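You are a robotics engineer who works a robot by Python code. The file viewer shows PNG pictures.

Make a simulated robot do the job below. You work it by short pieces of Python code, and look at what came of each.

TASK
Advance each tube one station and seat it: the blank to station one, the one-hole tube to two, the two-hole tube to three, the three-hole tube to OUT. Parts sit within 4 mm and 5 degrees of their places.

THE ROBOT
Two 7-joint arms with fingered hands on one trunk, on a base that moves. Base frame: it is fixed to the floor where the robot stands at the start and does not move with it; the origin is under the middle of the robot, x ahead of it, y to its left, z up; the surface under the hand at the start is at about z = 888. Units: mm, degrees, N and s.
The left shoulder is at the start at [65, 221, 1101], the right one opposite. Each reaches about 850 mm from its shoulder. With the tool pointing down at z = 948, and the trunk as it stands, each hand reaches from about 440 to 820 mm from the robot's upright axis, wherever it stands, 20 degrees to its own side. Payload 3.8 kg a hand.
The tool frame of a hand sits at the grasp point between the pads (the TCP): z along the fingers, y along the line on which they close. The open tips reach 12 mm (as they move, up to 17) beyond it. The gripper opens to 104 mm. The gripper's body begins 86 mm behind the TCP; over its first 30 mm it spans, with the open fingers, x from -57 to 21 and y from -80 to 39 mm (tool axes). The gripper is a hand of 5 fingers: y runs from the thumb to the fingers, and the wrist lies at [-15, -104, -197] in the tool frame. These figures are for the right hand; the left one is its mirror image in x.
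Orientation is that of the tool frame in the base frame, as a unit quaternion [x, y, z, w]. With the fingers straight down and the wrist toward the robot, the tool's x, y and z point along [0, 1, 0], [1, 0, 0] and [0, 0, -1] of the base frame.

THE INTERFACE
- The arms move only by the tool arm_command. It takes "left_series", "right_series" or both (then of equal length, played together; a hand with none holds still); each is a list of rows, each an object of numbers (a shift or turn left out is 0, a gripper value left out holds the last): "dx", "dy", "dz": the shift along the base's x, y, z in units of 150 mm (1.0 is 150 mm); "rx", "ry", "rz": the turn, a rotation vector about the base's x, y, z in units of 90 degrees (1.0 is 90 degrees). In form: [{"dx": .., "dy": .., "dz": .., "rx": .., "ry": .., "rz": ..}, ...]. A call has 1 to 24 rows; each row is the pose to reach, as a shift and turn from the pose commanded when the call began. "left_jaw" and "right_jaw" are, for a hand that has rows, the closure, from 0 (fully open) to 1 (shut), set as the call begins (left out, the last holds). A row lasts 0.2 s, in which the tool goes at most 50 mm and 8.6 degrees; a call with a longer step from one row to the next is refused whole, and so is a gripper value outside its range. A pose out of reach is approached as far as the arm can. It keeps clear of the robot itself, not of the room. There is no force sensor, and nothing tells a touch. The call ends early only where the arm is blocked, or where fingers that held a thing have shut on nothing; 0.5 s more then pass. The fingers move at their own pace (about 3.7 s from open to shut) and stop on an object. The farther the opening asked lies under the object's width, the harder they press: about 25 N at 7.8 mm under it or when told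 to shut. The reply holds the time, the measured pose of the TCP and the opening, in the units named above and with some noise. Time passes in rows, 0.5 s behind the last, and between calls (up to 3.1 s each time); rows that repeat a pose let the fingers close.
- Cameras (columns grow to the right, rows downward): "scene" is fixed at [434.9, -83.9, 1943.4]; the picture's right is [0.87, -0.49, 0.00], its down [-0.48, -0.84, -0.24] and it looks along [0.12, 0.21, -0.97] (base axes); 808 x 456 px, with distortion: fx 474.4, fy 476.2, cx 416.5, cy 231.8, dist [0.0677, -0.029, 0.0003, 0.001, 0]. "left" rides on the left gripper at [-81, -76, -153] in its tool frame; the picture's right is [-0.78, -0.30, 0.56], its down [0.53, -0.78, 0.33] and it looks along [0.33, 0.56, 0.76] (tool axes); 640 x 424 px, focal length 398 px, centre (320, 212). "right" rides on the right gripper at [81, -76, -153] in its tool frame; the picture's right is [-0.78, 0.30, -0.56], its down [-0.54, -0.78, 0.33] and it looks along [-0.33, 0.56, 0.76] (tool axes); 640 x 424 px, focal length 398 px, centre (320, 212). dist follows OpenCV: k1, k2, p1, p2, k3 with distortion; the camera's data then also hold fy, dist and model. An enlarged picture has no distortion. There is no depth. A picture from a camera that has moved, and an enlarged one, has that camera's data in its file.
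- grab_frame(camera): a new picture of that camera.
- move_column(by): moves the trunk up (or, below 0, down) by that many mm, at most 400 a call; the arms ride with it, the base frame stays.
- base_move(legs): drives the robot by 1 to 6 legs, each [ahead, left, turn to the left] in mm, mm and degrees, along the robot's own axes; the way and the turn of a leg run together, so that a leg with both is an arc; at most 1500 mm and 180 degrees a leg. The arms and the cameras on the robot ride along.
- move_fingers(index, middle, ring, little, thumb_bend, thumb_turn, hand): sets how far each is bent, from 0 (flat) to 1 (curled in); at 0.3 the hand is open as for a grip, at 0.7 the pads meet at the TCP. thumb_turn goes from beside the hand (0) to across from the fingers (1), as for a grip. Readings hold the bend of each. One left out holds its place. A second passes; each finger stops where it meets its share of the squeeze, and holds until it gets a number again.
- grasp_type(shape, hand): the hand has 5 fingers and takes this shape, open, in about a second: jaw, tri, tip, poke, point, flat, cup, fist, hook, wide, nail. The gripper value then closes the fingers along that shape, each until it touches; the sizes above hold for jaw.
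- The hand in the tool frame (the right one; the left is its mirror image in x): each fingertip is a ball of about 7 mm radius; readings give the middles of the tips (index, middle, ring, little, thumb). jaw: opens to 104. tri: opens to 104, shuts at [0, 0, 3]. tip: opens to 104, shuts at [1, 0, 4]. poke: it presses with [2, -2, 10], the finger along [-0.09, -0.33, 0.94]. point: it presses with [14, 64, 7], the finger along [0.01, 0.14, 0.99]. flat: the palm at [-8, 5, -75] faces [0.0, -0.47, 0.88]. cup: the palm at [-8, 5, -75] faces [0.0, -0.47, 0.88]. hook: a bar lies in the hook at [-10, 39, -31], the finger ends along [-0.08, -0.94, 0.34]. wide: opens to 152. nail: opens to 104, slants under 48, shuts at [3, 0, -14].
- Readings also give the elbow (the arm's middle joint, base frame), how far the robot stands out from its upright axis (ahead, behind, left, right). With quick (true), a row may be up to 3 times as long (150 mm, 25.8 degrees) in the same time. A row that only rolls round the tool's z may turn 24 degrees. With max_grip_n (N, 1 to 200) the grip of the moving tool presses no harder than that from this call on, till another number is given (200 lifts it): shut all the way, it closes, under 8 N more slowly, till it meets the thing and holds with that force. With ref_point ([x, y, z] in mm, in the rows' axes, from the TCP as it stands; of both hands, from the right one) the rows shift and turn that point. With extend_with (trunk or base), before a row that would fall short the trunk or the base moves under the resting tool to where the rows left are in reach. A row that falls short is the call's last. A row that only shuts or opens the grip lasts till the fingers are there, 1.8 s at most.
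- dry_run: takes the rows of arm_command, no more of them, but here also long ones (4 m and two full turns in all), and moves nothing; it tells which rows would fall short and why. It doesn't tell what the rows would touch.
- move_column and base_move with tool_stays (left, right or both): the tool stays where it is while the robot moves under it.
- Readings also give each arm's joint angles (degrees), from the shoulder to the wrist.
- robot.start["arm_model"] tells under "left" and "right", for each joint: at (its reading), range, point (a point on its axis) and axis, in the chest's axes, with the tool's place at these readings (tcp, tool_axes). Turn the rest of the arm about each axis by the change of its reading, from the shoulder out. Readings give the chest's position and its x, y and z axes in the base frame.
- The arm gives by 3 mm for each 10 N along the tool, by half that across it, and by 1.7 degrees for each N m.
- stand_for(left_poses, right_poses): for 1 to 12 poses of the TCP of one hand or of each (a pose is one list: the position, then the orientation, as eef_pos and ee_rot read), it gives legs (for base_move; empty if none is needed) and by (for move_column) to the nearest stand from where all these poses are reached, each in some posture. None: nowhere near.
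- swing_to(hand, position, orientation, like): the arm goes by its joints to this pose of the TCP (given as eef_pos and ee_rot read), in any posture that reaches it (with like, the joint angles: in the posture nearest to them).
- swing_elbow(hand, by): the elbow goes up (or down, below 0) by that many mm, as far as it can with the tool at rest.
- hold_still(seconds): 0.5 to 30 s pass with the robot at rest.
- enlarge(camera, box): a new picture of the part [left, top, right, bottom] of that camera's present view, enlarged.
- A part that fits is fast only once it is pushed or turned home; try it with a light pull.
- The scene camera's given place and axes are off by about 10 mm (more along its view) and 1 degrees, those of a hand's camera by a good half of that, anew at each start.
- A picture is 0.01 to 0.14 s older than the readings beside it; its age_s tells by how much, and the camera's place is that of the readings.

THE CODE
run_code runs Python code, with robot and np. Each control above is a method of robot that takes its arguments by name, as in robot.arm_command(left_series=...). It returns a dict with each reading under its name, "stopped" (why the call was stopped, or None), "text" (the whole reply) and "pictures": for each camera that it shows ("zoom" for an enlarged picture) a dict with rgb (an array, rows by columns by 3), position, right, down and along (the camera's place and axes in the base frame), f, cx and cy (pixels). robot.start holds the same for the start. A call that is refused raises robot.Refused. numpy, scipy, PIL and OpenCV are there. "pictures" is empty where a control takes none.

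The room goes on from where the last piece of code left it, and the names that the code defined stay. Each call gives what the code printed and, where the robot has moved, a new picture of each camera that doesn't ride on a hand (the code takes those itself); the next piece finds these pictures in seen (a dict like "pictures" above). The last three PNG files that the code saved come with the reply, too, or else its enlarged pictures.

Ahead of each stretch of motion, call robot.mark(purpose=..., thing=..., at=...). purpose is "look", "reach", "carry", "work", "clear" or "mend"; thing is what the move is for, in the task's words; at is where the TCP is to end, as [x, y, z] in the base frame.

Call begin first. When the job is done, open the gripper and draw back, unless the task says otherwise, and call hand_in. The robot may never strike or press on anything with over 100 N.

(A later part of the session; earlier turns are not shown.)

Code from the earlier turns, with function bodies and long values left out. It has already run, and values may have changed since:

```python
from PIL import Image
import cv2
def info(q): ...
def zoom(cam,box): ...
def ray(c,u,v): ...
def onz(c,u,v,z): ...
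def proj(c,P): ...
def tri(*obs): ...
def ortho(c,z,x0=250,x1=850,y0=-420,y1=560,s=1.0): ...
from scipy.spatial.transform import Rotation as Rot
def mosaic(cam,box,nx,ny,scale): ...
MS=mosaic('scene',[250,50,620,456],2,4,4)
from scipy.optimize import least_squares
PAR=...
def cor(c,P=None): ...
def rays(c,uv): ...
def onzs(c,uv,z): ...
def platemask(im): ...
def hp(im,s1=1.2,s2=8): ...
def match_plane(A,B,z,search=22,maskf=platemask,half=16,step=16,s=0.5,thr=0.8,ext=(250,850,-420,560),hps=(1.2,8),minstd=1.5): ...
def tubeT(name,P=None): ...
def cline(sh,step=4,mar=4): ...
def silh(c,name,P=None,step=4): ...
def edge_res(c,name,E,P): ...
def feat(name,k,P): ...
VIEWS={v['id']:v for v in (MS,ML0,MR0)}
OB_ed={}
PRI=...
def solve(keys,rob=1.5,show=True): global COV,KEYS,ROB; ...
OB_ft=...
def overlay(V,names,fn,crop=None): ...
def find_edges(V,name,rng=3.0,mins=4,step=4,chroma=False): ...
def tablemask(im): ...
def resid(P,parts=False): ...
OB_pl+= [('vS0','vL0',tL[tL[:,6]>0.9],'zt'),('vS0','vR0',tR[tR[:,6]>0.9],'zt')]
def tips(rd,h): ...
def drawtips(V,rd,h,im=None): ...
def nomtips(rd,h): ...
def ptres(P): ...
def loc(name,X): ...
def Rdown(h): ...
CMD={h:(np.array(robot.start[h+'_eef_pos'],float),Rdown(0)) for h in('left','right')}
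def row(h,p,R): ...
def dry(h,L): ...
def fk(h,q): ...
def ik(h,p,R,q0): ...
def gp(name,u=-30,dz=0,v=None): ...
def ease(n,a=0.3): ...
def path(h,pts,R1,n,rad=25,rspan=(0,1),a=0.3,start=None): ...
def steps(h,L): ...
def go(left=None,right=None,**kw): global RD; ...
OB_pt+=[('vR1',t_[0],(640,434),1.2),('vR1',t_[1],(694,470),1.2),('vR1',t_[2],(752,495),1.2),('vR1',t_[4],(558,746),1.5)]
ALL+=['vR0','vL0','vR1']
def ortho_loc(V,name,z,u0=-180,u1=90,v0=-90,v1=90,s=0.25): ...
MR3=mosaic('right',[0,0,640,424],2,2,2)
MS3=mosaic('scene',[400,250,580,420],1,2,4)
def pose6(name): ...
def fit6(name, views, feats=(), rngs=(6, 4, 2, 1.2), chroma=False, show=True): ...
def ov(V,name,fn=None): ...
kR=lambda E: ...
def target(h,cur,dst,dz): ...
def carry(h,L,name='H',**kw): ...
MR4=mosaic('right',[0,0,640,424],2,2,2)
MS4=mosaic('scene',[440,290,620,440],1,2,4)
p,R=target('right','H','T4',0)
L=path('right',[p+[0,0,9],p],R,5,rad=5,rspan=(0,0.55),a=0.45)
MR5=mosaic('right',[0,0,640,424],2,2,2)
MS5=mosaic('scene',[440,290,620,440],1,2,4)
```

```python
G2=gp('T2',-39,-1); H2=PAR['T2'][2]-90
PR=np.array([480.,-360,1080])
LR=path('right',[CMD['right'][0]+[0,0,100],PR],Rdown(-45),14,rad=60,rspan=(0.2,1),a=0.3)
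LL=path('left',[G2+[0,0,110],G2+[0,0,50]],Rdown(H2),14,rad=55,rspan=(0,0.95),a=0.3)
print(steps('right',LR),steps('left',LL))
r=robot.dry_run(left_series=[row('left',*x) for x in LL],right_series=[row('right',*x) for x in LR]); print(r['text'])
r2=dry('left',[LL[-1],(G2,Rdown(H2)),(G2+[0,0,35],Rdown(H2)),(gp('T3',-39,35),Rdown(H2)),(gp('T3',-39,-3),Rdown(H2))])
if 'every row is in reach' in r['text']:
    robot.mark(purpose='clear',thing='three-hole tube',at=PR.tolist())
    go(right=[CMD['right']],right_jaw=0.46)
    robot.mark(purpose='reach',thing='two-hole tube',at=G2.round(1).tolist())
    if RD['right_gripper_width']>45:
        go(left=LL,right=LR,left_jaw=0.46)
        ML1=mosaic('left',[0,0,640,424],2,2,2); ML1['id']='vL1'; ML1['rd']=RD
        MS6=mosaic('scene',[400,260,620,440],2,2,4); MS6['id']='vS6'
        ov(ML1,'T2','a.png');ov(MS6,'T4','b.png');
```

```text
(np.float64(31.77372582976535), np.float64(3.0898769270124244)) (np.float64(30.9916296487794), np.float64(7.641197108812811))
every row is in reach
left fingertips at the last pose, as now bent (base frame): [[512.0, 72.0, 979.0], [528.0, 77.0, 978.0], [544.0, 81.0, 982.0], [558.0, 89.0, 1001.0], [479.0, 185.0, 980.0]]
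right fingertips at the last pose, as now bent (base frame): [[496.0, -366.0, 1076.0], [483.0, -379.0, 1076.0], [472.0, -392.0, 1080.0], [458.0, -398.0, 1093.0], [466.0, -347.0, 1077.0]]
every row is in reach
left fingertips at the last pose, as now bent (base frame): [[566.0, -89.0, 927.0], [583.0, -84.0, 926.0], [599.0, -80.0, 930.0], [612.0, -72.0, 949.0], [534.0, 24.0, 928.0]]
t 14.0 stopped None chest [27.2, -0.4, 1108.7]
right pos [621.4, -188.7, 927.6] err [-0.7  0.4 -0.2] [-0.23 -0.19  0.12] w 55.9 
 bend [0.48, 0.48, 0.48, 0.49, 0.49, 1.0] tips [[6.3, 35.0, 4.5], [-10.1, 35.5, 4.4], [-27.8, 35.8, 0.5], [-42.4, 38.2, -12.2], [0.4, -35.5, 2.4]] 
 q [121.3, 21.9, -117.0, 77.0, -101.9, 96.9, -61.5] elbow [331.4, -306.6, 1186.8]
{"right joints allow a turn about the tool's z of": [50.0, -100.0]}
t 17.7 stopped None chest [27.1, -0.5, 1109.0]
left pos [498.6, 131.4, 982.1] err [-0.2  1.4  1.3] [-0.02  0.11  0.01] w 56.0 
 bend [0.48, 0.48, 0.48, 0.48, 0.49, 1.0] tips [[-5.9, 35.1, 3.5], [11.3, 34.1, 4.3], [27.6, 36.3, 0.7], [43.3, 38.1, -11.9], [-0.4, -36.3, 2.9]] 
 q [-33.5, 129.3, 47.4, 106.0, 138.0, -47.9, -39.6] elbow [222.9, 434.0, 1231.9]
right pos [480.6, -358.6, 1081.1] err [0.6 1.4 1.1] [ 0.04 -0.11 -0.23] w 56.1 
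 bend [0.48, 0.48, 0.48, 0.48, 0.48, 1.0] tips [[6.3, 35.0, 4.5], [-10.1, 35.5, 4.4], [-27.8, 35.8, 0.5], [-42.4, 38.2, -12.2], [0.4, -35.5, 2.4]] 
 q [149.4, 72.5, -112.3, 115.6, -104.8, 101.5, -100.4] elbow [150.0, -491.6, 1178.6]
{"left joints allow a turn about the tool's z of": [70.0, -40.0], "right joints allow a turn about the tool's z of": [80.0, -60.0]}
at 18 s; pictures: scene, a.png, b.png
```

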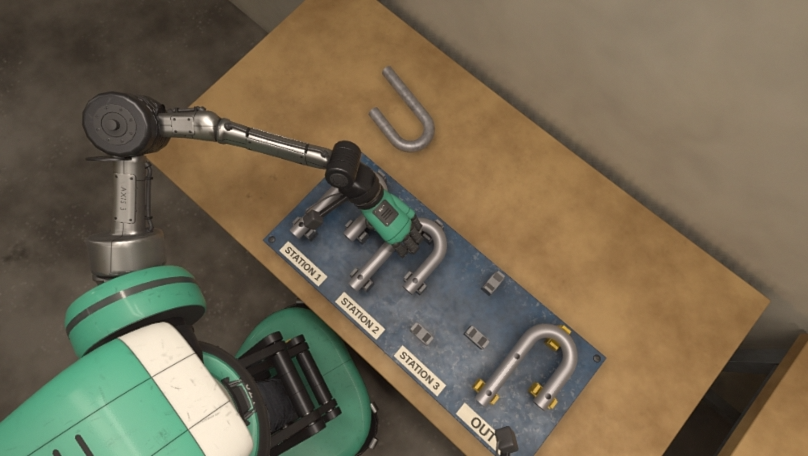

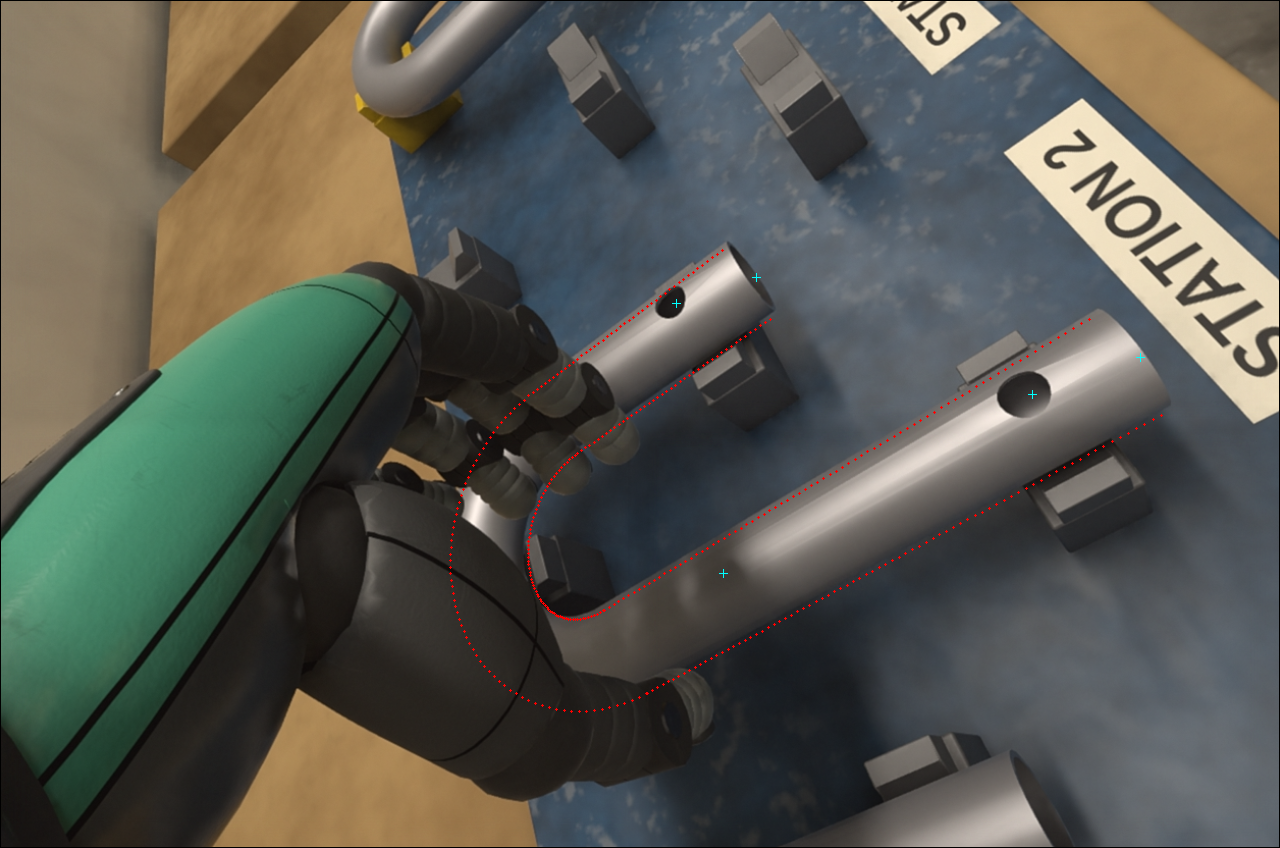

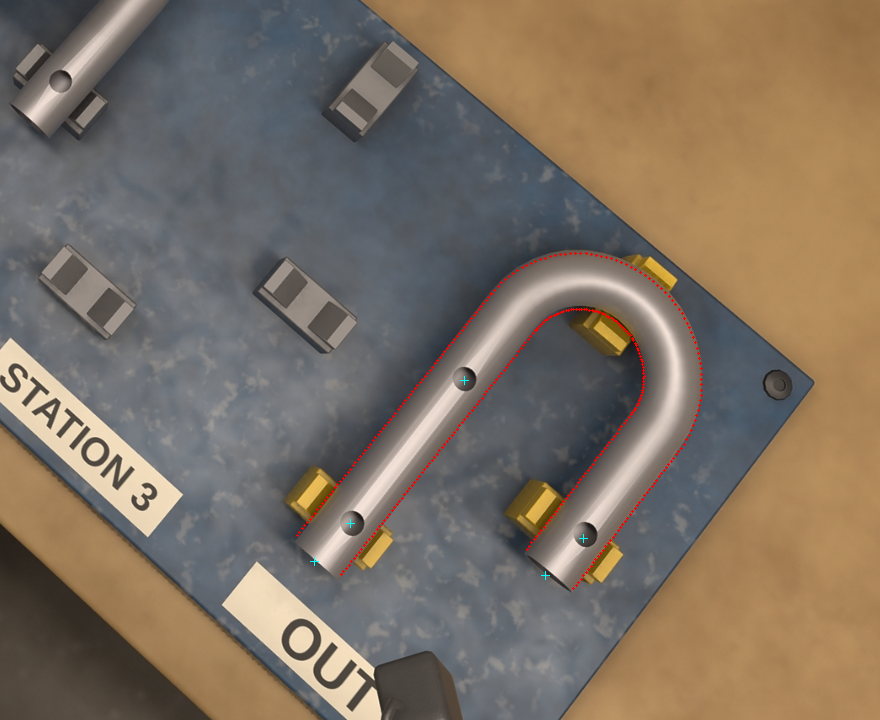

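```python
VIEWS['vL1']=ML1
E=find_edges(ML1,'T2',2,mins=1.5); OB_ed['vL1','T2']=E[((E[:,3]>0)&(E[:,2]<-45)&(E[:,2]>-115))|((E[:,3]<0)&(E[:,0]>640))]
OB_ft+=[('vL1','T2','h0',(1024,394.5)),('vL1','T2','h1',(670.5,302)),('vL1','T2','eS',(750,277))]
m=match_plane(MS,ML1,PAR['zp'][0],search=5,half=10,step=12,minstd=1.0); print(len(m),np.percentile(m[:,4:],[10,50,90],axis=0).round(2).T)
OB_pl.append(('vS0','vL1',np.vstack([m[:,:4],[376,966,1004,153]])[:len(m)],'zp'))
t_=tips(RD,'left'); OB_pt+=[('vL1',t_[0],(613,439),1.2),('vL1',t_[1],(566,469),1.2),('vL1',t_[2],(511,493),1.2),('vL1',t_[4],(678,705),1.5)]
PAR['vL1']=np.zeros(6); PRI['vL1']=(np.zeros(6),np.array([.5,.5,.5,.1,.1,.1])); ALL+=['vL1']
solve(ALL)
PAR['O']=pose6('T4'); fit6('O',[(MS6,None)],[(MS6,'h0',(352,523)),(MS6,'h1',(585.5,534)),(MS6,'h2',(464.5,379))],rngs=(2,1.2)); print(pose6('T4'))
G2=gp('T2',-39,-1); print(G2,CMD['left'][0])
if np.linalg.norm((G2-CMD['left'][0])[:2])<4:
    robot.mark(purpose='reach',thing='two-hole tube',at=G2.round(1).tolist())
    go(left=path('left',[G2],Rdown(H2),5))
    go(left=[CMD['left']],left_jaw=1.0)
    ML2=mosaic('left',[0,0,640,424],2,2,2); ov(ML2,'T2','a.png')
```

```text
28 [[-3.69 -3.25 -1.94]
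 [ 0.85  3.09  3.38]
 [ 0.83  0.95  0.97]]
scene [-4.06  5.29 19.96 -0.24  0.43  0.19] +- [1.2  1.05 0.98 0.06 0.07 0.07]
left [ 3.86  2.43 -6.36 -0.41 -0.18 -0.02] +- [0.47 0.48 0.6  0.08 0.08 0.09]
right [ 3.2   1.14 13.42 -0.1   0.19  0.28] +- [0.46 0.43 0.54 0.09 0.07 0.08]
zp [887.53] +- [0.69]
zs [931.74] +- [0.63]
zt [859.17] +- [0.78]
shape [ 13.93  45.09 160.35  90.  ] +- [0.02 0.06 0.45 0.44]
hole [25.02 24.87 45.12] +- [0.43 0.5  0.26]
T1 [495.25 260.97  18.81] +- [0.42 0.34 0.09]
T2 [550.22  99.78  18.89] +- [0.35 0.31 0.09]
T3 [605.17 -61.51  18.74] +- [0.38 0.41 0.09]
B [679.67 366.79 -83.19] +- [0.65 0.49 0.09]
eb [-0.36  0.01] +- [0.04 0.05]
vR0 [ 0.    0.08 -0.08 -0.01  0.01  0.03] +- [0.36 0.35 0.34 0.06 0.07 0.06]
vL0 [-0.13 -0.02  0.22  0.   -0.1   0.05] +- [0.36 0.35 0.34 0.07 0.07 0.06]
vR1 [ 0.03 -0.07  0.11  0.01 -0.   -0.02] +- [0.36 0.35 0.34 0.06 0.07 0.06]
vL1 [ 0.27  0.07 -0.36 -0.04  0.14 -0.08] +- [0.41 0.41 0.39 0.07 0.07 0.07]
O [ 661.18 -221.4   932.19   19.57    0.1    -0.31] med res [(310, np.float64(0.12))] sd [0.2  0.12 0.84 0.06 0.27 0.27]
[ 659.88347289 -222.71545867  931.73749867   18.77284558    0.            0.        ]
[498.72506738 129.81331623 930.73749867] [498.78064456 129.99698726 980.83969227]
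t 19.1 stopped None chest [27.1, -0.5, 1109.0]
left pos [498.7, 128.8, 931.0] err [-0.  -1.   0.3] [-0.02  0.11  0.01] w 56.0 
 bend [0.48, 0.48, 0.48, 0.48, 0.49, 1.0] tips [[-5.9, 35.1, 3.5], [11.3, 34.1, 4.3], [27.6, 36.3, 0.7], [43.3, 38.1, -11.9], [-0.4, -36.3, 2.9]] 
 q [-38.6, 129.6, 45.4, 107.4, 135.2, -41.8, -41.1] elbow [231.9, 431.8, 1216.3]
{"left joints allow a turn about the tool's z of": [70.0, -30.0]}
t 21.9 stopped None chest [27.5, -0.7, 1108.9]
left pos [499.0, 129.7, 931.8] err [ 0.3 -0.1  1.1] [-0.04  0.23  0.01] w 16.1 
 bend [0.63, 0.64, 0.64, 0.68, 0.6, 1.0] tips [[-8.0, 14.9, 5.2], [10.7, 15.2, 4.5], [28.0, 15.0, -0.6], [42.4, 10.3, -12.1], [-1.0, -20.9, 3.2]] 
 q [-38.4, 129.3, 45.3, 107.7, 135.1, -41.8, -40.9] elbow [230.3, 434.6, 1215.5]
{"left joints allow a turn about the tool's z of": [70.0, -30.0]}
at 22 s; pictures: scene, a.png
```

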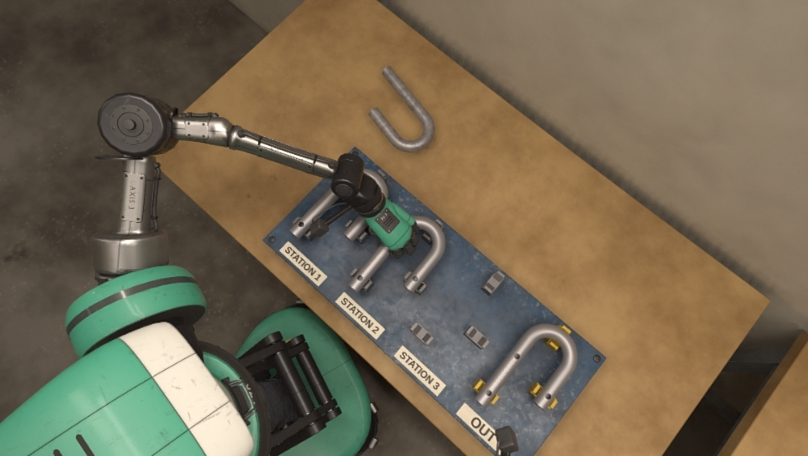

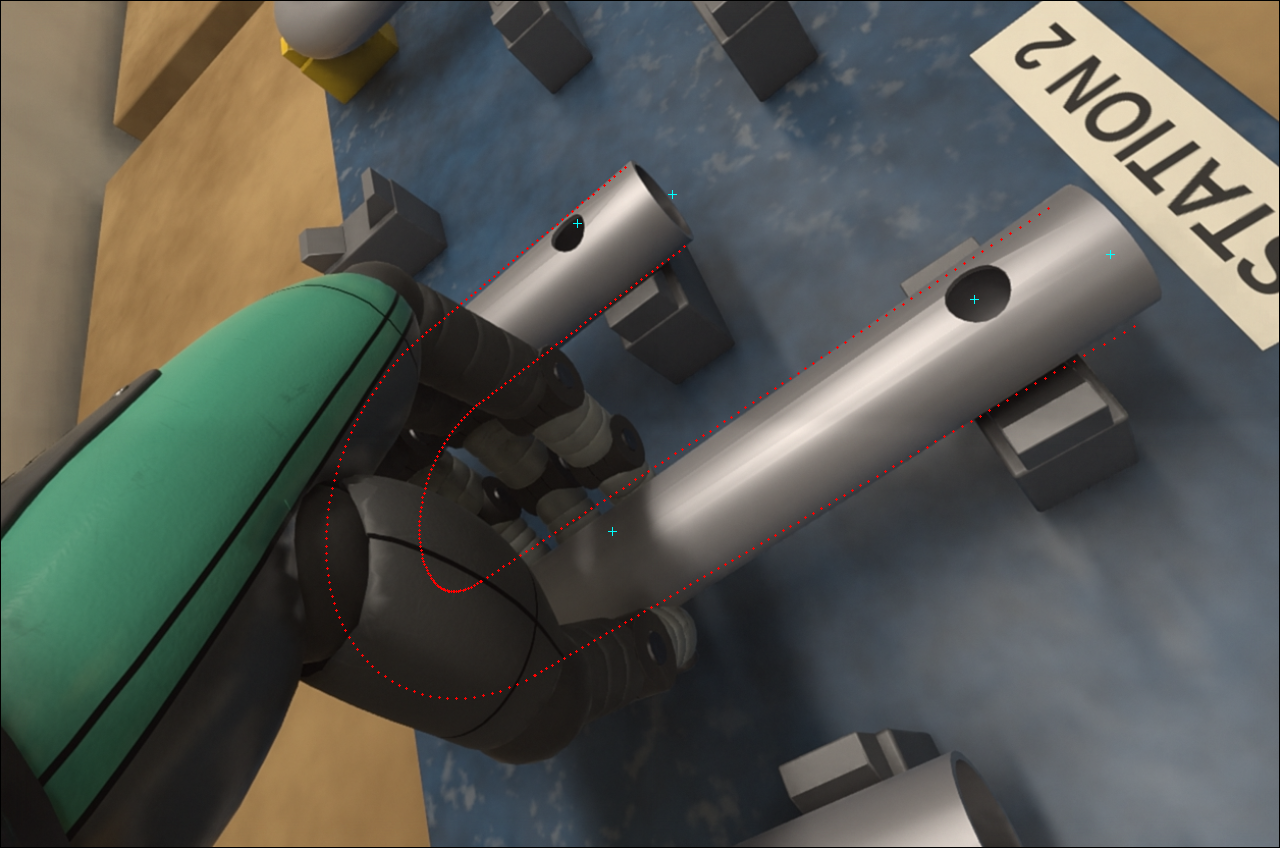

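```python
def predict(src,h,dyaw,droll):
    t,Rm=tubeT(src); p=CMD[h][0]; R2=Rot.from_matrix(Rm)*Rot.from_euler('ZYX',[dyaw,0,droll],degrees=True); D=R2*Rot.from_matrix(Rm).inv()
    PAR['H']=np.r_[p+D.apply(t-p)+[0,0,2],R2.as_euler('ZYX',degrees=True)]
predict('T2','left',3,3)
p,R=target('left','H','T3',19)
L=path('left',[G2+[0,0,44],p+[0,0,26],p],R,14,rad=24,rspan=(0.15,0.8),a=0.35)
print(p,steps('left',L))
robot.mark(purpose='carry',thing='two-hole tube',at=(p-[0,0,19]).round(1).tolist())
carry('left',L)
ML3=mosaic('left',[0,0,640,424],2,2,2); MS7=mosaic('scene',[380,240,560,390],1,2,4)
ov(ML3,'H','a.png');ov(MS7,'H','b.png');
```

```text
[553.78305071 -31.4447864  947.7402396 ] (np.float64(24.42787515855279), np.float64(0.7352822091131177))
t 25.2 stopped None chest [27.4, -0.6, 1109.1]
left pos [545.9, -13.7, 975.1] err [-7.9 17.7 27.4] [-0.05  0.1  -0.07] w 14.4 
 bend [0.63, 0.64, 0.64, 0.69, 0.6, 1.0] tips [[-8.0, 14.9, 5.2], [10.0, 15.7, 4.0], [26.3, 15.6, -0.5], [41.4, 11.0, -11.7], [-0.9, -19.9, 3.7]] 
 q [-66.2, 146.9, 83.9, 89.5, 115.0, -53.4, -23.1] elbow [320.3, 357.0, 1156.7]
{'left hand out of reach, approached as far as the arm can': 'row 11 (row 11: joint 1, 2 at its end (1 is at the shoulder); short by 15.0 mm and 0.0 degrees)', "left joints allow a turn about the tool's z of": [0.0, -40.0]}
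at 25 s; pictures: scene, a.png, b.png
```

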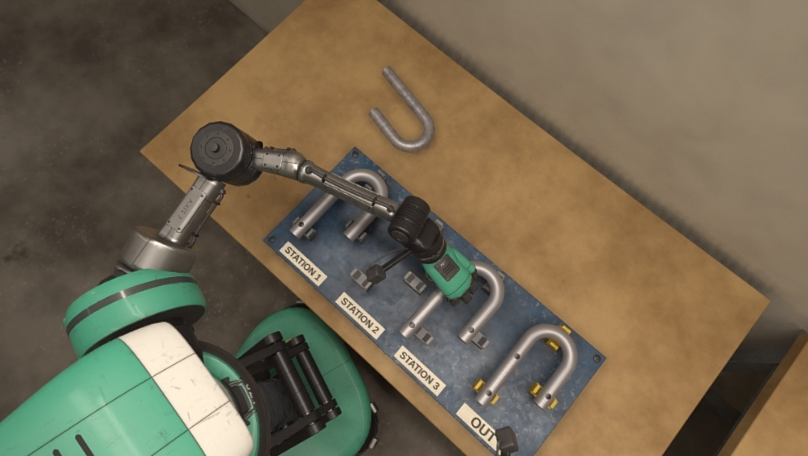

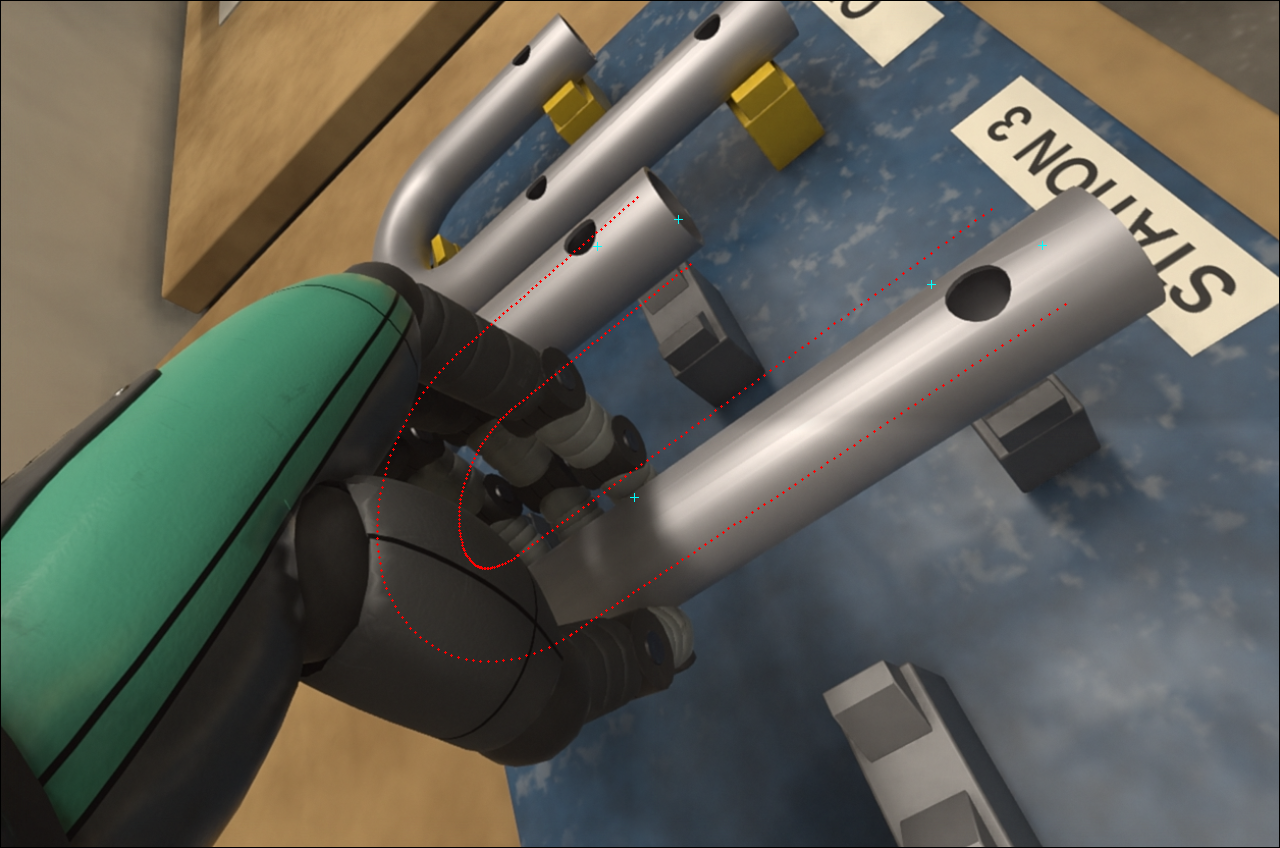

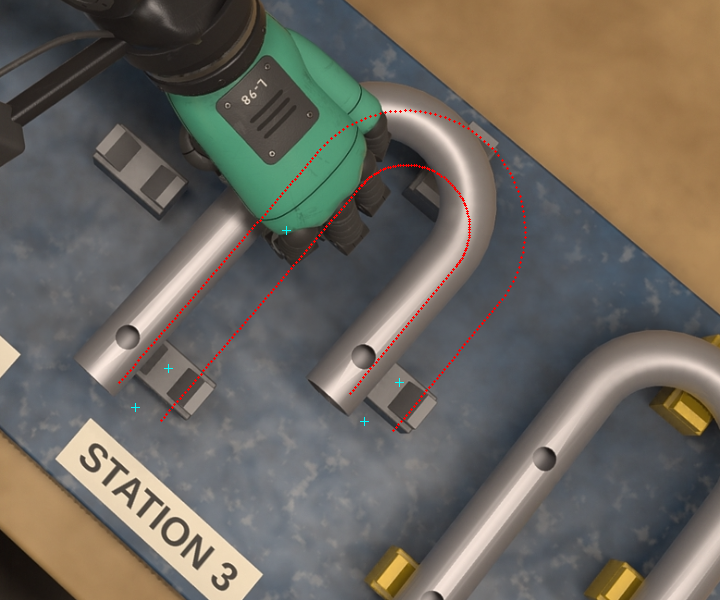

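```python
pc=np.array(RD['left_eef_pos']); PAR['H'][:3]+=pc-CMD['left'][0]; CMD['left']=(pc,CMD['left'][1])
kL=lambda E:((E[:,3]>0)&(E[:,2]<-58))|((E[:,3]<0)&(E[:,2]<-50))
fit6('H',[(ML3,kL),(MS7,lambda E:(E[:,3]<10)|(E[:,2]<-70))],[(MS7,'h1',(363.5,356)),(MS7,'h0',(127.5,337)),(ML3,'h0',(978.5,293)),(ML3,'h1',(580,237))],rngs=(5,3,2,1.2))
ov(ML3,'H','a.png');ov(MS7,'H','b.png');
print(tips(RD,'left').round(1)); dry('left',[CMD['left']])
p,R=target('left','H','T3',15); print(p)
L=path('left',[p+[0,0,15],p],R,5)
dry('left',L+[(p-[0,0,17],R)])
try: print(robot.dry_run(left_series=[row('left',*x) for x in L+[(p-[0,0,17],R)]],extend_with='trunk')['text'])
except Exception as e: print('ERR',e)
q=np.array(RD['left_joint angles'])
for sh in ([0,0,0],[0,-30,0],[0,-45,0],[0,-60,0]):
    qq=q.copy(); print('shift',sh)
    for pp,RR in [(p-[0,0,15],R),(gp('T1',-39,50),Rdown(-71)),(gp('T1',-39),Rdown(-71)),(gp('T2',-39),Rdown(-71)),(gp('B',-26,120),Rdown(6.8)),(gp('B',-26),Rdown(6.8)),(gp('B',-26,120),Rdown(6.8)),((gp('B',-26,120)+gp('T1',-26,45))/2,Rdown(60)),(gp('T1',-26,40),Rdown(108.8)),(gp('T1',-26),Rdown(108.8))]:
        qq,e=ik('left',pp-sh,RR,qq); print('  ',pp.round(),qq.round(),round(e,1))
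```

```text
H [594.54 -42.66 974.24  17.51   0.18  -0.78] med res [(108, np.float64(0.13)), (204, np.float64(0.12))] sd [0.08 0.07 0.26 0.04 0.16 0.12]
[[542.3 -30.4 970.7]
 [559.8 -26.3 971.9]
 [575.4 -21.6 976.4]
 [588.6 -12.5 987.4]
 [539.7   5.  970.4]]
every row is in reach
left fingertips at the last pose, as now bent (base frame): [[543.0, -30.0, 970.0], [560.0, -25.0, 971.0], [577.0, -21.0, 975.0], [590.0, -11.0, 987.0], [540.0, 6.0, 970.0]]
[555.91845626 -33.62578336 948.06134978]
left hand would fall short: row 1, 2, 3, 4, 5, 6 (row 1: joint 1, 2 at its end (1 is at the shoulder); short by 3.0 mm and 0.0 degrees; another posture of the arm reaches the last pose; with extend_with the robot looks for a place from which the rows are in reach)
left fingertips at the last pose, as now bent (base frame): [[553.0, -49.0, 926.0], [571.0, -44.0, 927.0], [587.0, -40.0, 931.0], [600.0, -30.0, 943.0], [550.0, -14.0, 927.0]]
left hand would fall short: row 1, 2, 3, 4, 5, 6 (row 1: joint 1, 2 at its end (1 is at the shoulder); short by 3.0 mm and 0.0 degrees; another posture of the arm reaches the last pose; with extend_with the robot looks for a place from which the rows are in reach)
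left fingertips at the last pose, as now bent (base frame): [[553.0, -49.0, 926.0], [571.0, -44.0, 927.0], [587.0, -40.0, 931.0], [600.0, -30.0, 943.0], [550.0, -14.0, 927.0]]
shift [0, 0, 0]
   [556. -34. 933.] [-66. 147.  77.  92. 113. -44. -21.] 19.2
   [444. 291. 982.] [-60.  95.  82. 110. 122. -74. -47.] 0.0
   [444. 291. 932.] [-64.  94.  79. 112. 120. -68. -50.] 0.0
   [499. 130. 932.] [-65. 121.  78. 108. 114. -54. -29.] 0.0
   [721. 398. 993.] [-59. 136.  68.  51.  97. -56.  14.] 0.0
   [721. 398. 873.] [-66. 137.  57.  54. 101. -41.  18.] 0.0
   [721. 398. 993.] [-56. 138.  60.  51. 104. -54.  14.] 0.0
   [589. 347. 985.] [-38. 132.  48.  94.  79. -84.  99.] 0.0
   [456. 295. 972.] [ -32.  137.   44.  107.  104. -106.  155.] 0.0
   [456. 295. 932.] [ -36.  138.   43.  108.  102. -102.  158.] 0.0
shift [0, -30, 0]
   [556. -34. 933.] [-66. 147.  77.  89. 117. -48. -26.] 0.0
   [444. 291. 982.] [-59.  94.  83. 107. 123. -77. -51.] 0.0
   [444. 291. 932.] [-64.  92.  79. 108. 121. -71. -55.] 0.0
   [499. 130. 932.] [-65. 117.  78. 107. 116. -56. -34.] 0.0
   [721. 398. 993.] [-60. 137.  68.  45. 101. -56.   8.] 0.0
   [721. 398. 873.] [-66. 137.  54.  49. 110. -40.  10.] 0.0
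   [721. 398. 993.] [-55. 139.  56.  45. 111. -53.   7.] 0.0
   [589. 347. 985.] [-33. 131.  41.  93.  80. -80.  96.] 0.0
   [456. 295. 972.] [ -27.  136.   37.  108.  103. -103.  151.] 0.0
   [456. 295. 932.] [-31. 137.  35. 109. 101. -99. 154.] 0.0
shift [0, -45, 0]
   [556. -34. 933.] [-66. 145.  77.  90. 117. -48. -27.] 0.0
   [444. 291. 982.] [-60.  93.  83. 105. 123. -79. -53.] 0.0
   [444. 291. 932.] [-64.  92.  79. 106. 122. -72. -57.] 0.0
   [499. 130. 932.] [-65. 115.  78. 107. 117. -58. -36.] 0.0
   [721. 398. 993.] [-61. 137.  68.  42. 103. -57.   4.] 0.0
   [721. 398. 873.] [-66. 138.  51.  46. 116. -39.   5.] 0.0
   [721. 398. 993.] [-55. 140.  52.  42. 116. -52.   3.] 0.0
   [589. 347. 985.] [-30. 133.  35.  92.  83. -76.  95.] 0.0
   [456. 295. 972.] [-22. 139.  29. 108. 106. -99. 148.] 0.0
   [456. 295. 932.] [-26. 139.  28. 109. 103. -94. 151.] 0.0
shift [0, -60, 0]
   [556. -34. 933.] [-66. 142.  77.  91. 118. -49. -29.] 0.0
   [444. 291. 982.] [-60.  92.  83. 103. 124. -80. -55.] 0.0
   [444. 291. 932.] [-64.  91.  79. 104. 123. -74. -59.] 0.0
   [499. 130. 932.] [-65. 113.  78. 106. 117. -59. -38.] 0.0
   [721. 398. 993.] [-62. 138.  69.  37. 105. -57.   0.] 0.0
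   [721. 398. 873.] [-66. 139.  47.  42. 123. -39.  -1.] 0.0
   [721. 398. 993.] [-55. 141.  48.  37. 123. -52.  -2.] 0.0
   [589. 347. 985.] [-22. 141.  19.  91.  94. -65.  93.] 0.0
   [456. 295. 972.] [-16. 147.  18. 107. 112. -89. 143.] 0.0
   [456. 295. 932.] [-20. 147.  17. 108. 110. -85. 147.] 0.0
at 25 s; pictures: scene, a.png, b.png
```

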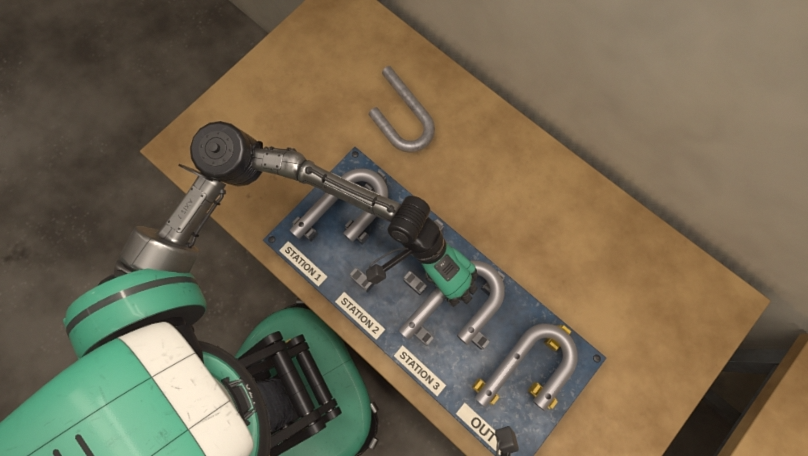

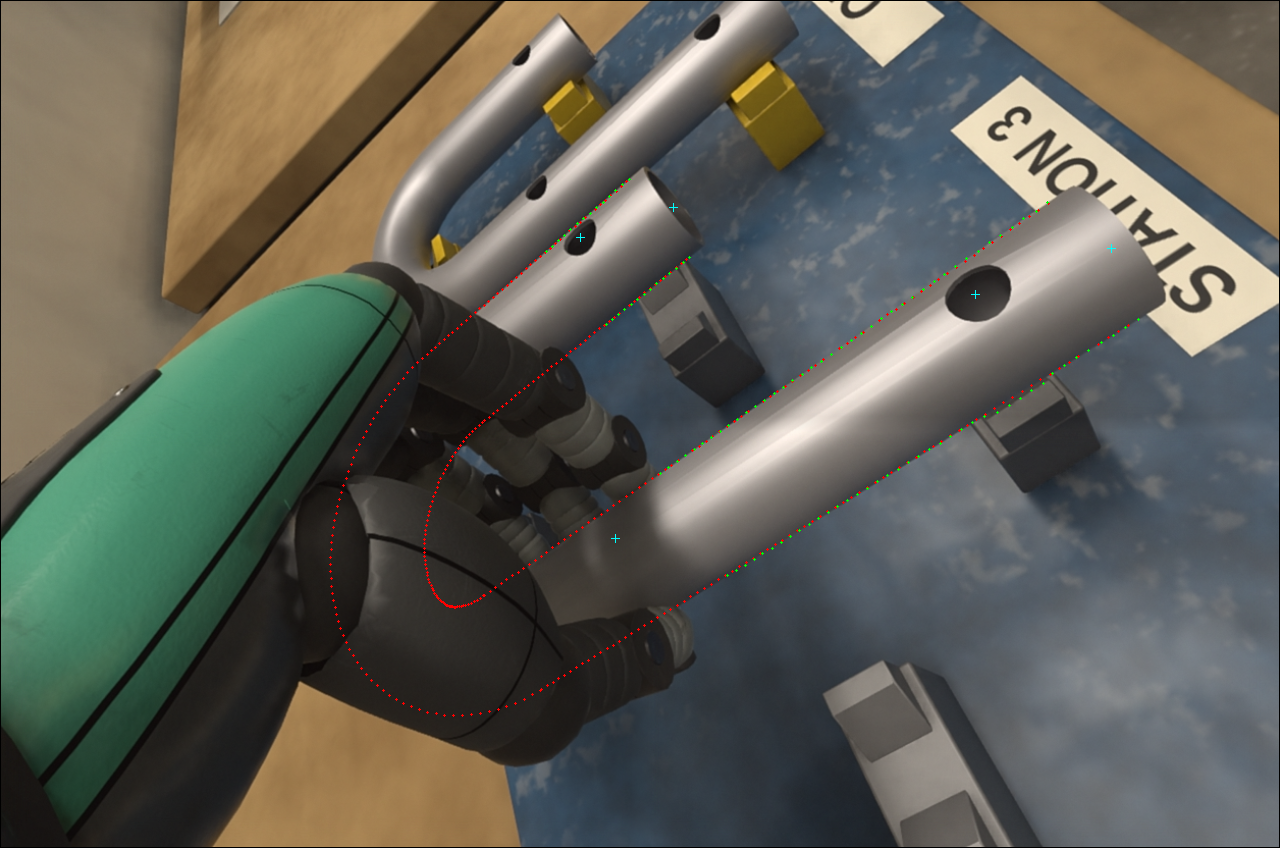

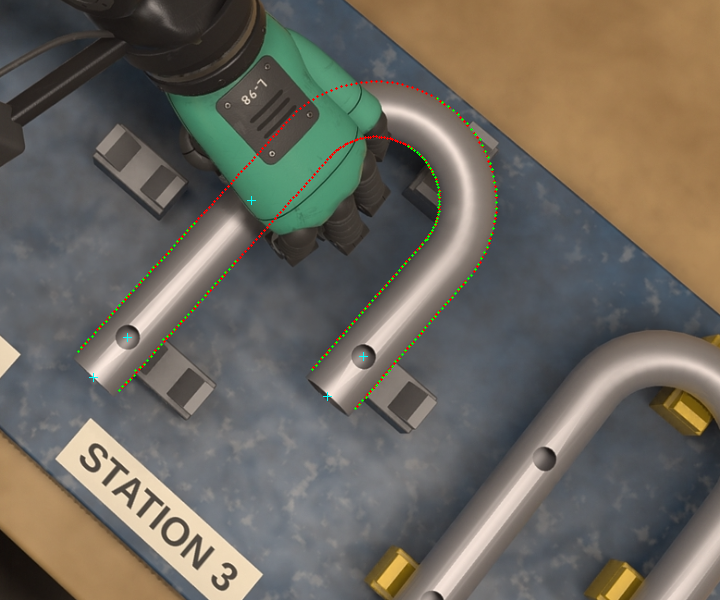

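```python
robot.mark(purpose='carry',thing='two-hole tube',at=(p-[0,0,15]).round(1).tolist())
RD=robot.base_move(legs=[[8,-42,0]],tool_stays='left')
print(RD['text'])
def resync(h,held=None):
    pc=np.array(RD[h+'_eef_pos']); Rc=Rot.from_quat(RD[h+'_ee_rot'])
    if held:
        t,Rm=tubeT(held); D=Rc*CMD[h][1].inv(); PAR[held]=np.r_[pc+D.apply(t-CMD[h][0]),(D*Rot.from_matrix(Rm)).as_euler('ZYX',degrees=True)]
    CMD[h]=(pc,Rc)
resync('left','H'); resync('right')
chP=np.array(RD['chest position']); chR=np.array(RD['chest axes']).T
ML4=mosaic('left',[0,0,640,424],2,2,2); MS8=mosaic('scene',[380,240,560,390],1,2,4)
print(PAR['H'].round(2))
ov(ML4,'H','a.png');ov(MS8,'H','b.png');
```

```text
time: 27.1
left_eef_pos: [545.6, -14.0, 974.9]
left_ee_rot: [0.99, 0.136, 0.004, 0.024]
left_gripper_width: 14.8
left_shape: jaw
left_bend: [0.62, 0.63, 0.64, 0.7, 0.62, 1.0]
left_fingertips: [[-3.4, 16.2, 5.0], [9.4, 16.2, 4.3], [26.3, 15.6, -0.5], [41.5, 9.3, -12.5], [1.3, -20.1, 3.3]]
left_joint angles: [-65.7, 139.6, 83.7, 94.2, 116.3, -54.6, -25.9]
left_elbow: [310.2, 344.4, 1156.2]
right_eef_pos: [488.6, -401.1, 1081.1]
right_ee_rot: [0.925, 0.381, 0.001, -0.001]
right_gripper_width: 56.1
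right_shape: jaw
right_bend: [0.48, 0.48, 0.48, 0.48, 0.48, 1.0]
right_fingertips: [[6.3, 35.0, 4.5], [-10.1, 35.5, 4.4], [-27.8, 35.8, 0.5], [-42.4, 38.2, -12.2], [0.4, -35.5, 2.4]]
right_joint angles: [151.8, 72.2, -115.0, 115.6, -104.2, 100.8, -100.3]
right_elbow: [155.9, -530.1, 1180.1]
trunk travel left (down, up): [-184.0, 272.0]
robot x, y, heading: [8.3, -40.6, 0.2]
stands out: [602.0, 325.0, 457.0, 564.0]
chest position: [34.3, -41.5, 1108.9]
chest axes: [[0.9809, -0.0002, -0.1943], [0.0003, 1.0, 0.0005], [0.1943, -0.0006, 0.9809]]
[594.2  -43.01 973.84  17.44   0.25  -0.57]
at 27 s; pictures: scene, a.png, b.png
```

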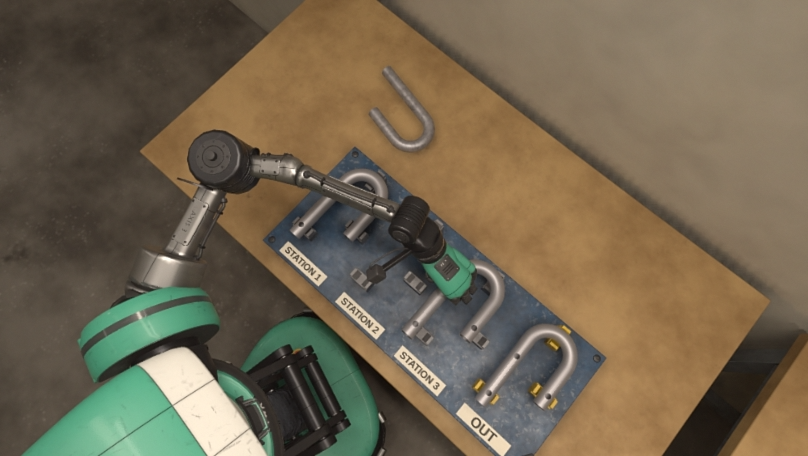

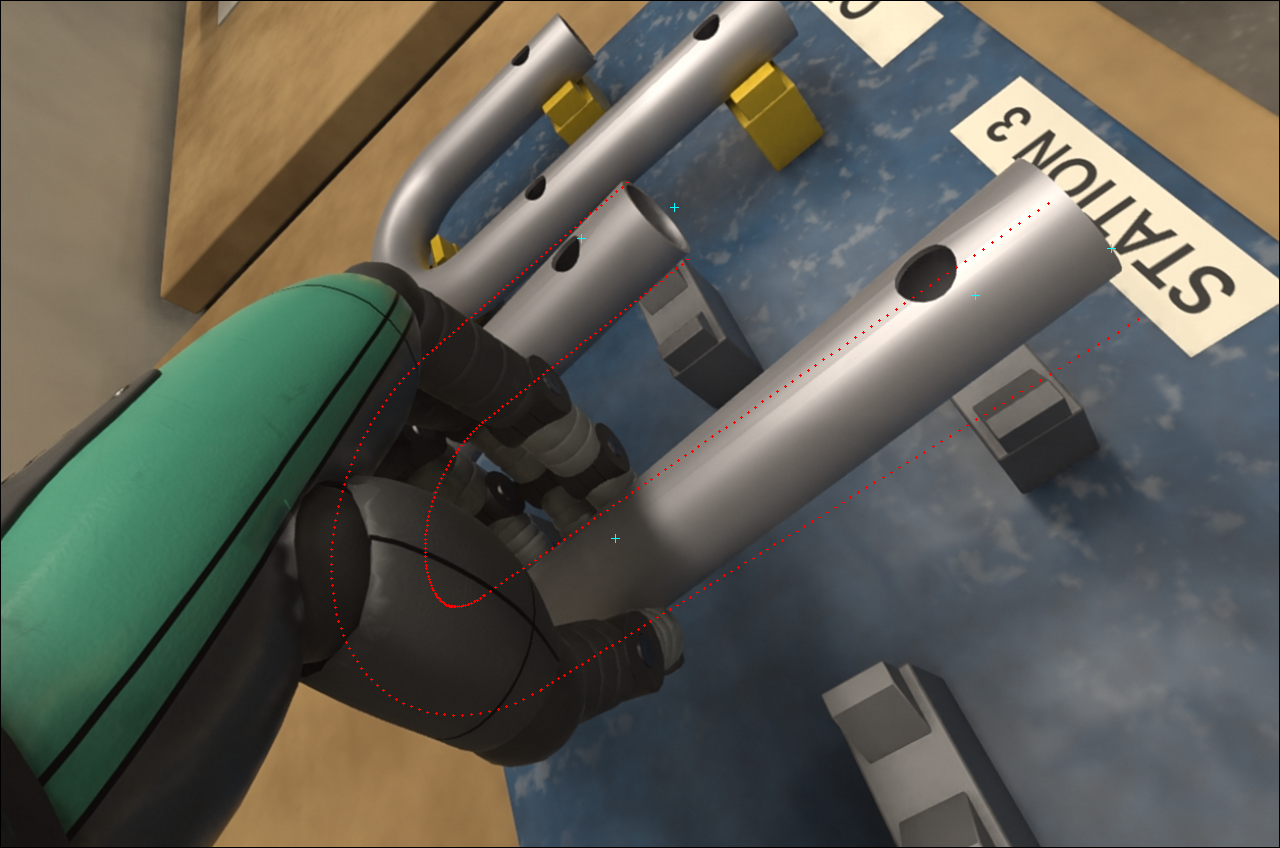

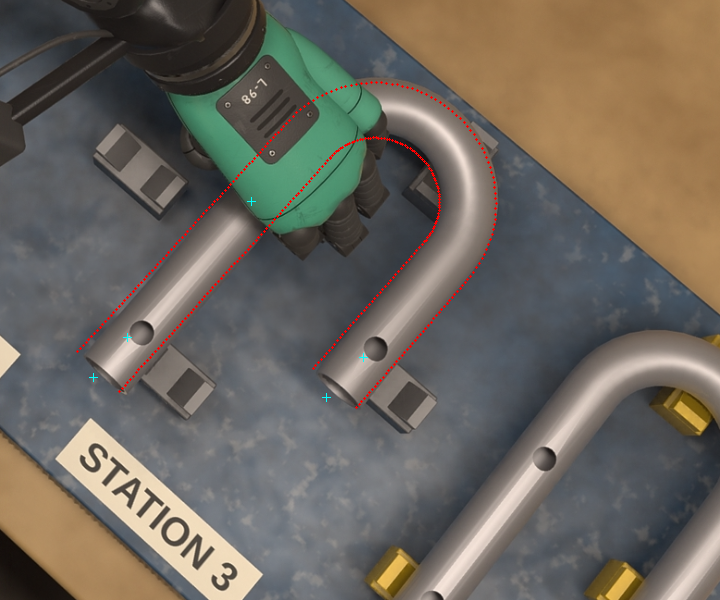

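```python
def fitfeat(name,feats):
    x0=PAR[name].copy()
    def f(x):
        P=dict(PAR);P[name]=x; r=[(x-x0)*0.02]
        for V,k,uv in feats:
            c=cor(V); X=feat(name,k,P); r.append((proj(c,X)[0]-uv)*np.linalg.norm(X-c['position'])/c['f'])
        return np.concatenate(r)
    PAR[name]=least_squares(f,x0).x
F=[(MS8,'h1',(375.5,349)),(MS8,'h0',(141.5,332.5)),(ML4,'h0',(926,273)),(ML4,'h1',(566,254))]
fitfeat('H',F)
fit6('H',[(ML4,kL),(MS8,lambda E:(E[:,3]<10)|(E[:,2]<-70))],F,rngs=(3,2,1.2))
ov(ML4,'H','a.png');ov(MS8,'H','b.png');
p,R=target('left','H','T3',15); print(p,(R*Rdown(-71.2).inv()).as_rotvec(degrees=True))
L=path('left',[p+[0,0,15],p],R,5)
dry('left',L+[(p-[0,0,17],R)])
print(loc('H',tips(RD,'left')).round(1))
```

```text
H [598.89 -41.14 968.11  18.9    5.55   2.74] med res [(108, np.float64(0.13)), (204, np.float64(0.11))] sd [0.07 0.08 0.22 0.05 0.13 0.12]
[551.48610257 -34.29857403 947.41422525] [-3.27173007 -7.05963801 -3.31159291]
every row is in reach
left fingertips at the last pose, as now bent (base frame): [[552.0, -50.0, 926.0], [565.0, -47.0, 929.0], [581.0, -42.0, 934.0], [592.0, -30.0, 947.0], [547.0, -15.0, 926.0]]
[[-46.   26.6  -3.2]
 [-33.3  26.   -1.2]
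 [-17.   26.2   5.2]
 [ -2.6  32.8  18.1]
 [-39.3  62.6  -4.3]]
at 27 s; pictures: scene, a.png, b.png
```

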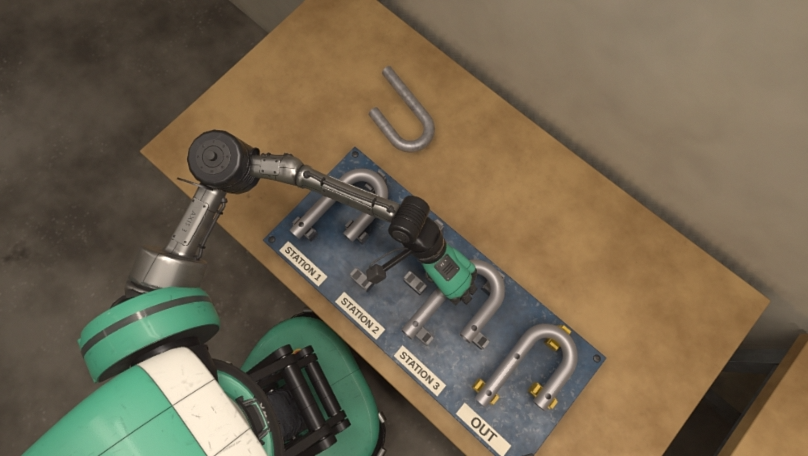

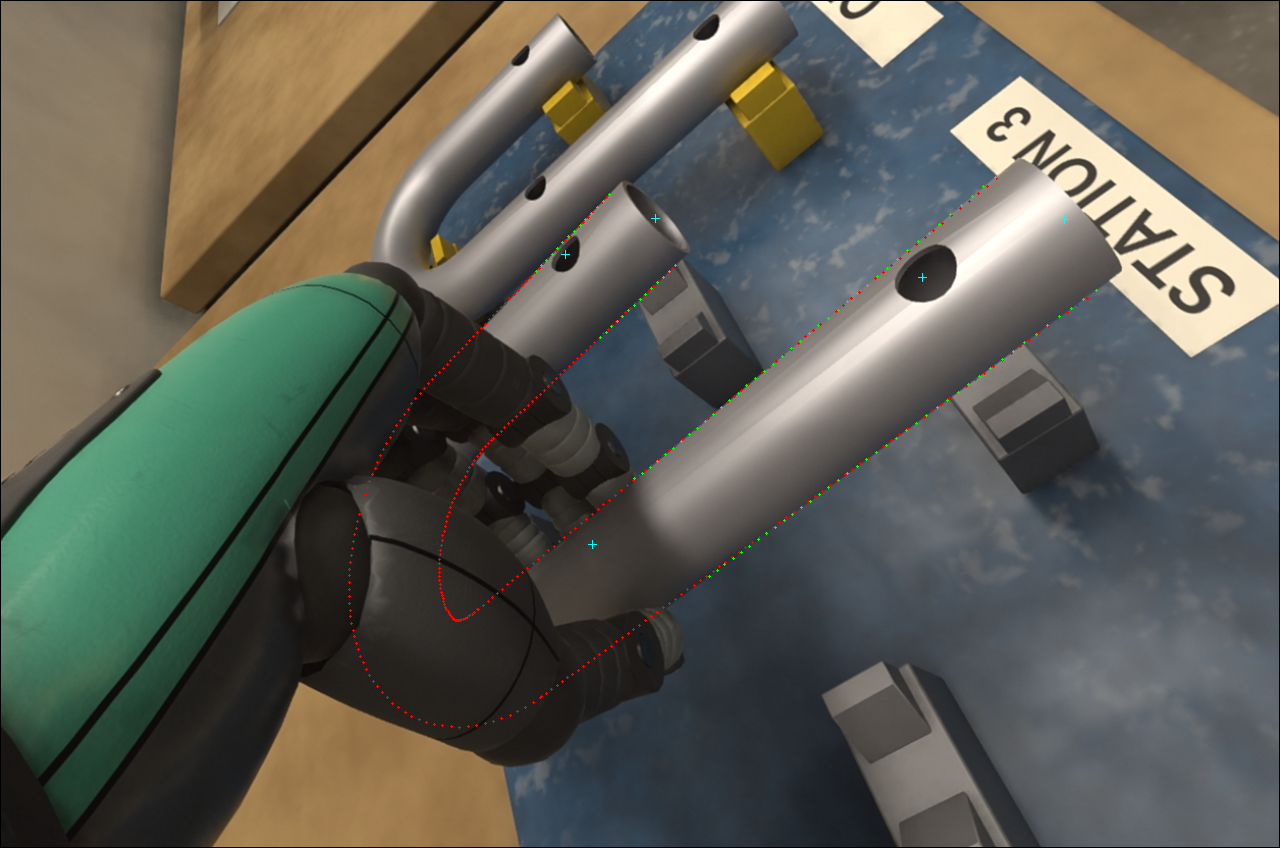

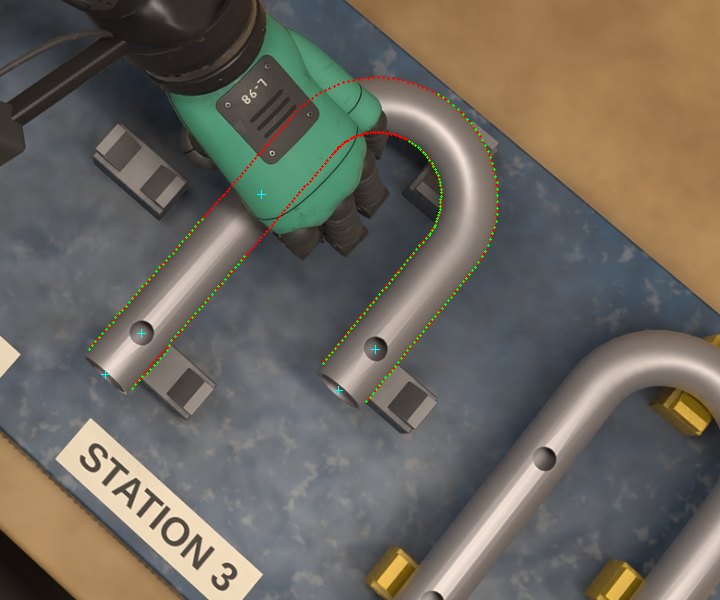

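```python
L=path('left',[p+[0,0,16],p],R,7,rad=14,rspan=(0,0.9),a=0.45)
carry('left',L)
ML5=mosaic('left',[0,0,640,424],2,2,2); MS9=mosaic('scene',[380,240,560,390],1,2,4)
kS=lambda E:(E[:,3]<10)|(E[:,2]<-70)
fit6('H',[(ML5,kL),(MS9,kS)],rngs=(6,4,3,2,1.2)); print(pose6('T3'))
ov(ML5,'H','a.png');ov(MS9,'H','b.png');
```

```text
t 29.0 stopped None chest [36.1, -41.3, 1109.5]
left pos [549.8, -35.3, 947.4] err [-1.7 -1.  -0. ] [-0.34  0.08  0.06] w 15.3 
 bend [0.61, 0.64, 0.66, 0.7, 0.6, 1.0] tips [[-0.5, 16.4, 4.9], [10.7, 16.0, 4.4], [26.8, 13.7, 0.2], [41.5, 9.3, -12.5], [-0.9, -19.1, 3.0]] 
 q [-58.3, 141.9, 70.0, 98.3, 117.7, -39.5, -26.9] elbow [306.4, 337.9, 1177.1]
{"left joints allow a turn about the tool's z of": [20.0, -20.0]}
H [606.79 -55.7  953.06  19.29   2.25   1.89] med res [(87, np.float64(0.44)), (165, np.float64(0.45))] sd [0.19 0.14 0.56 0.11 0.33 0.23]
[605.17042155 -61.51202588 931.73749867  18.74420813   0.           0.        ]
at 29 s; pictures: scene, a.png, b.png
```

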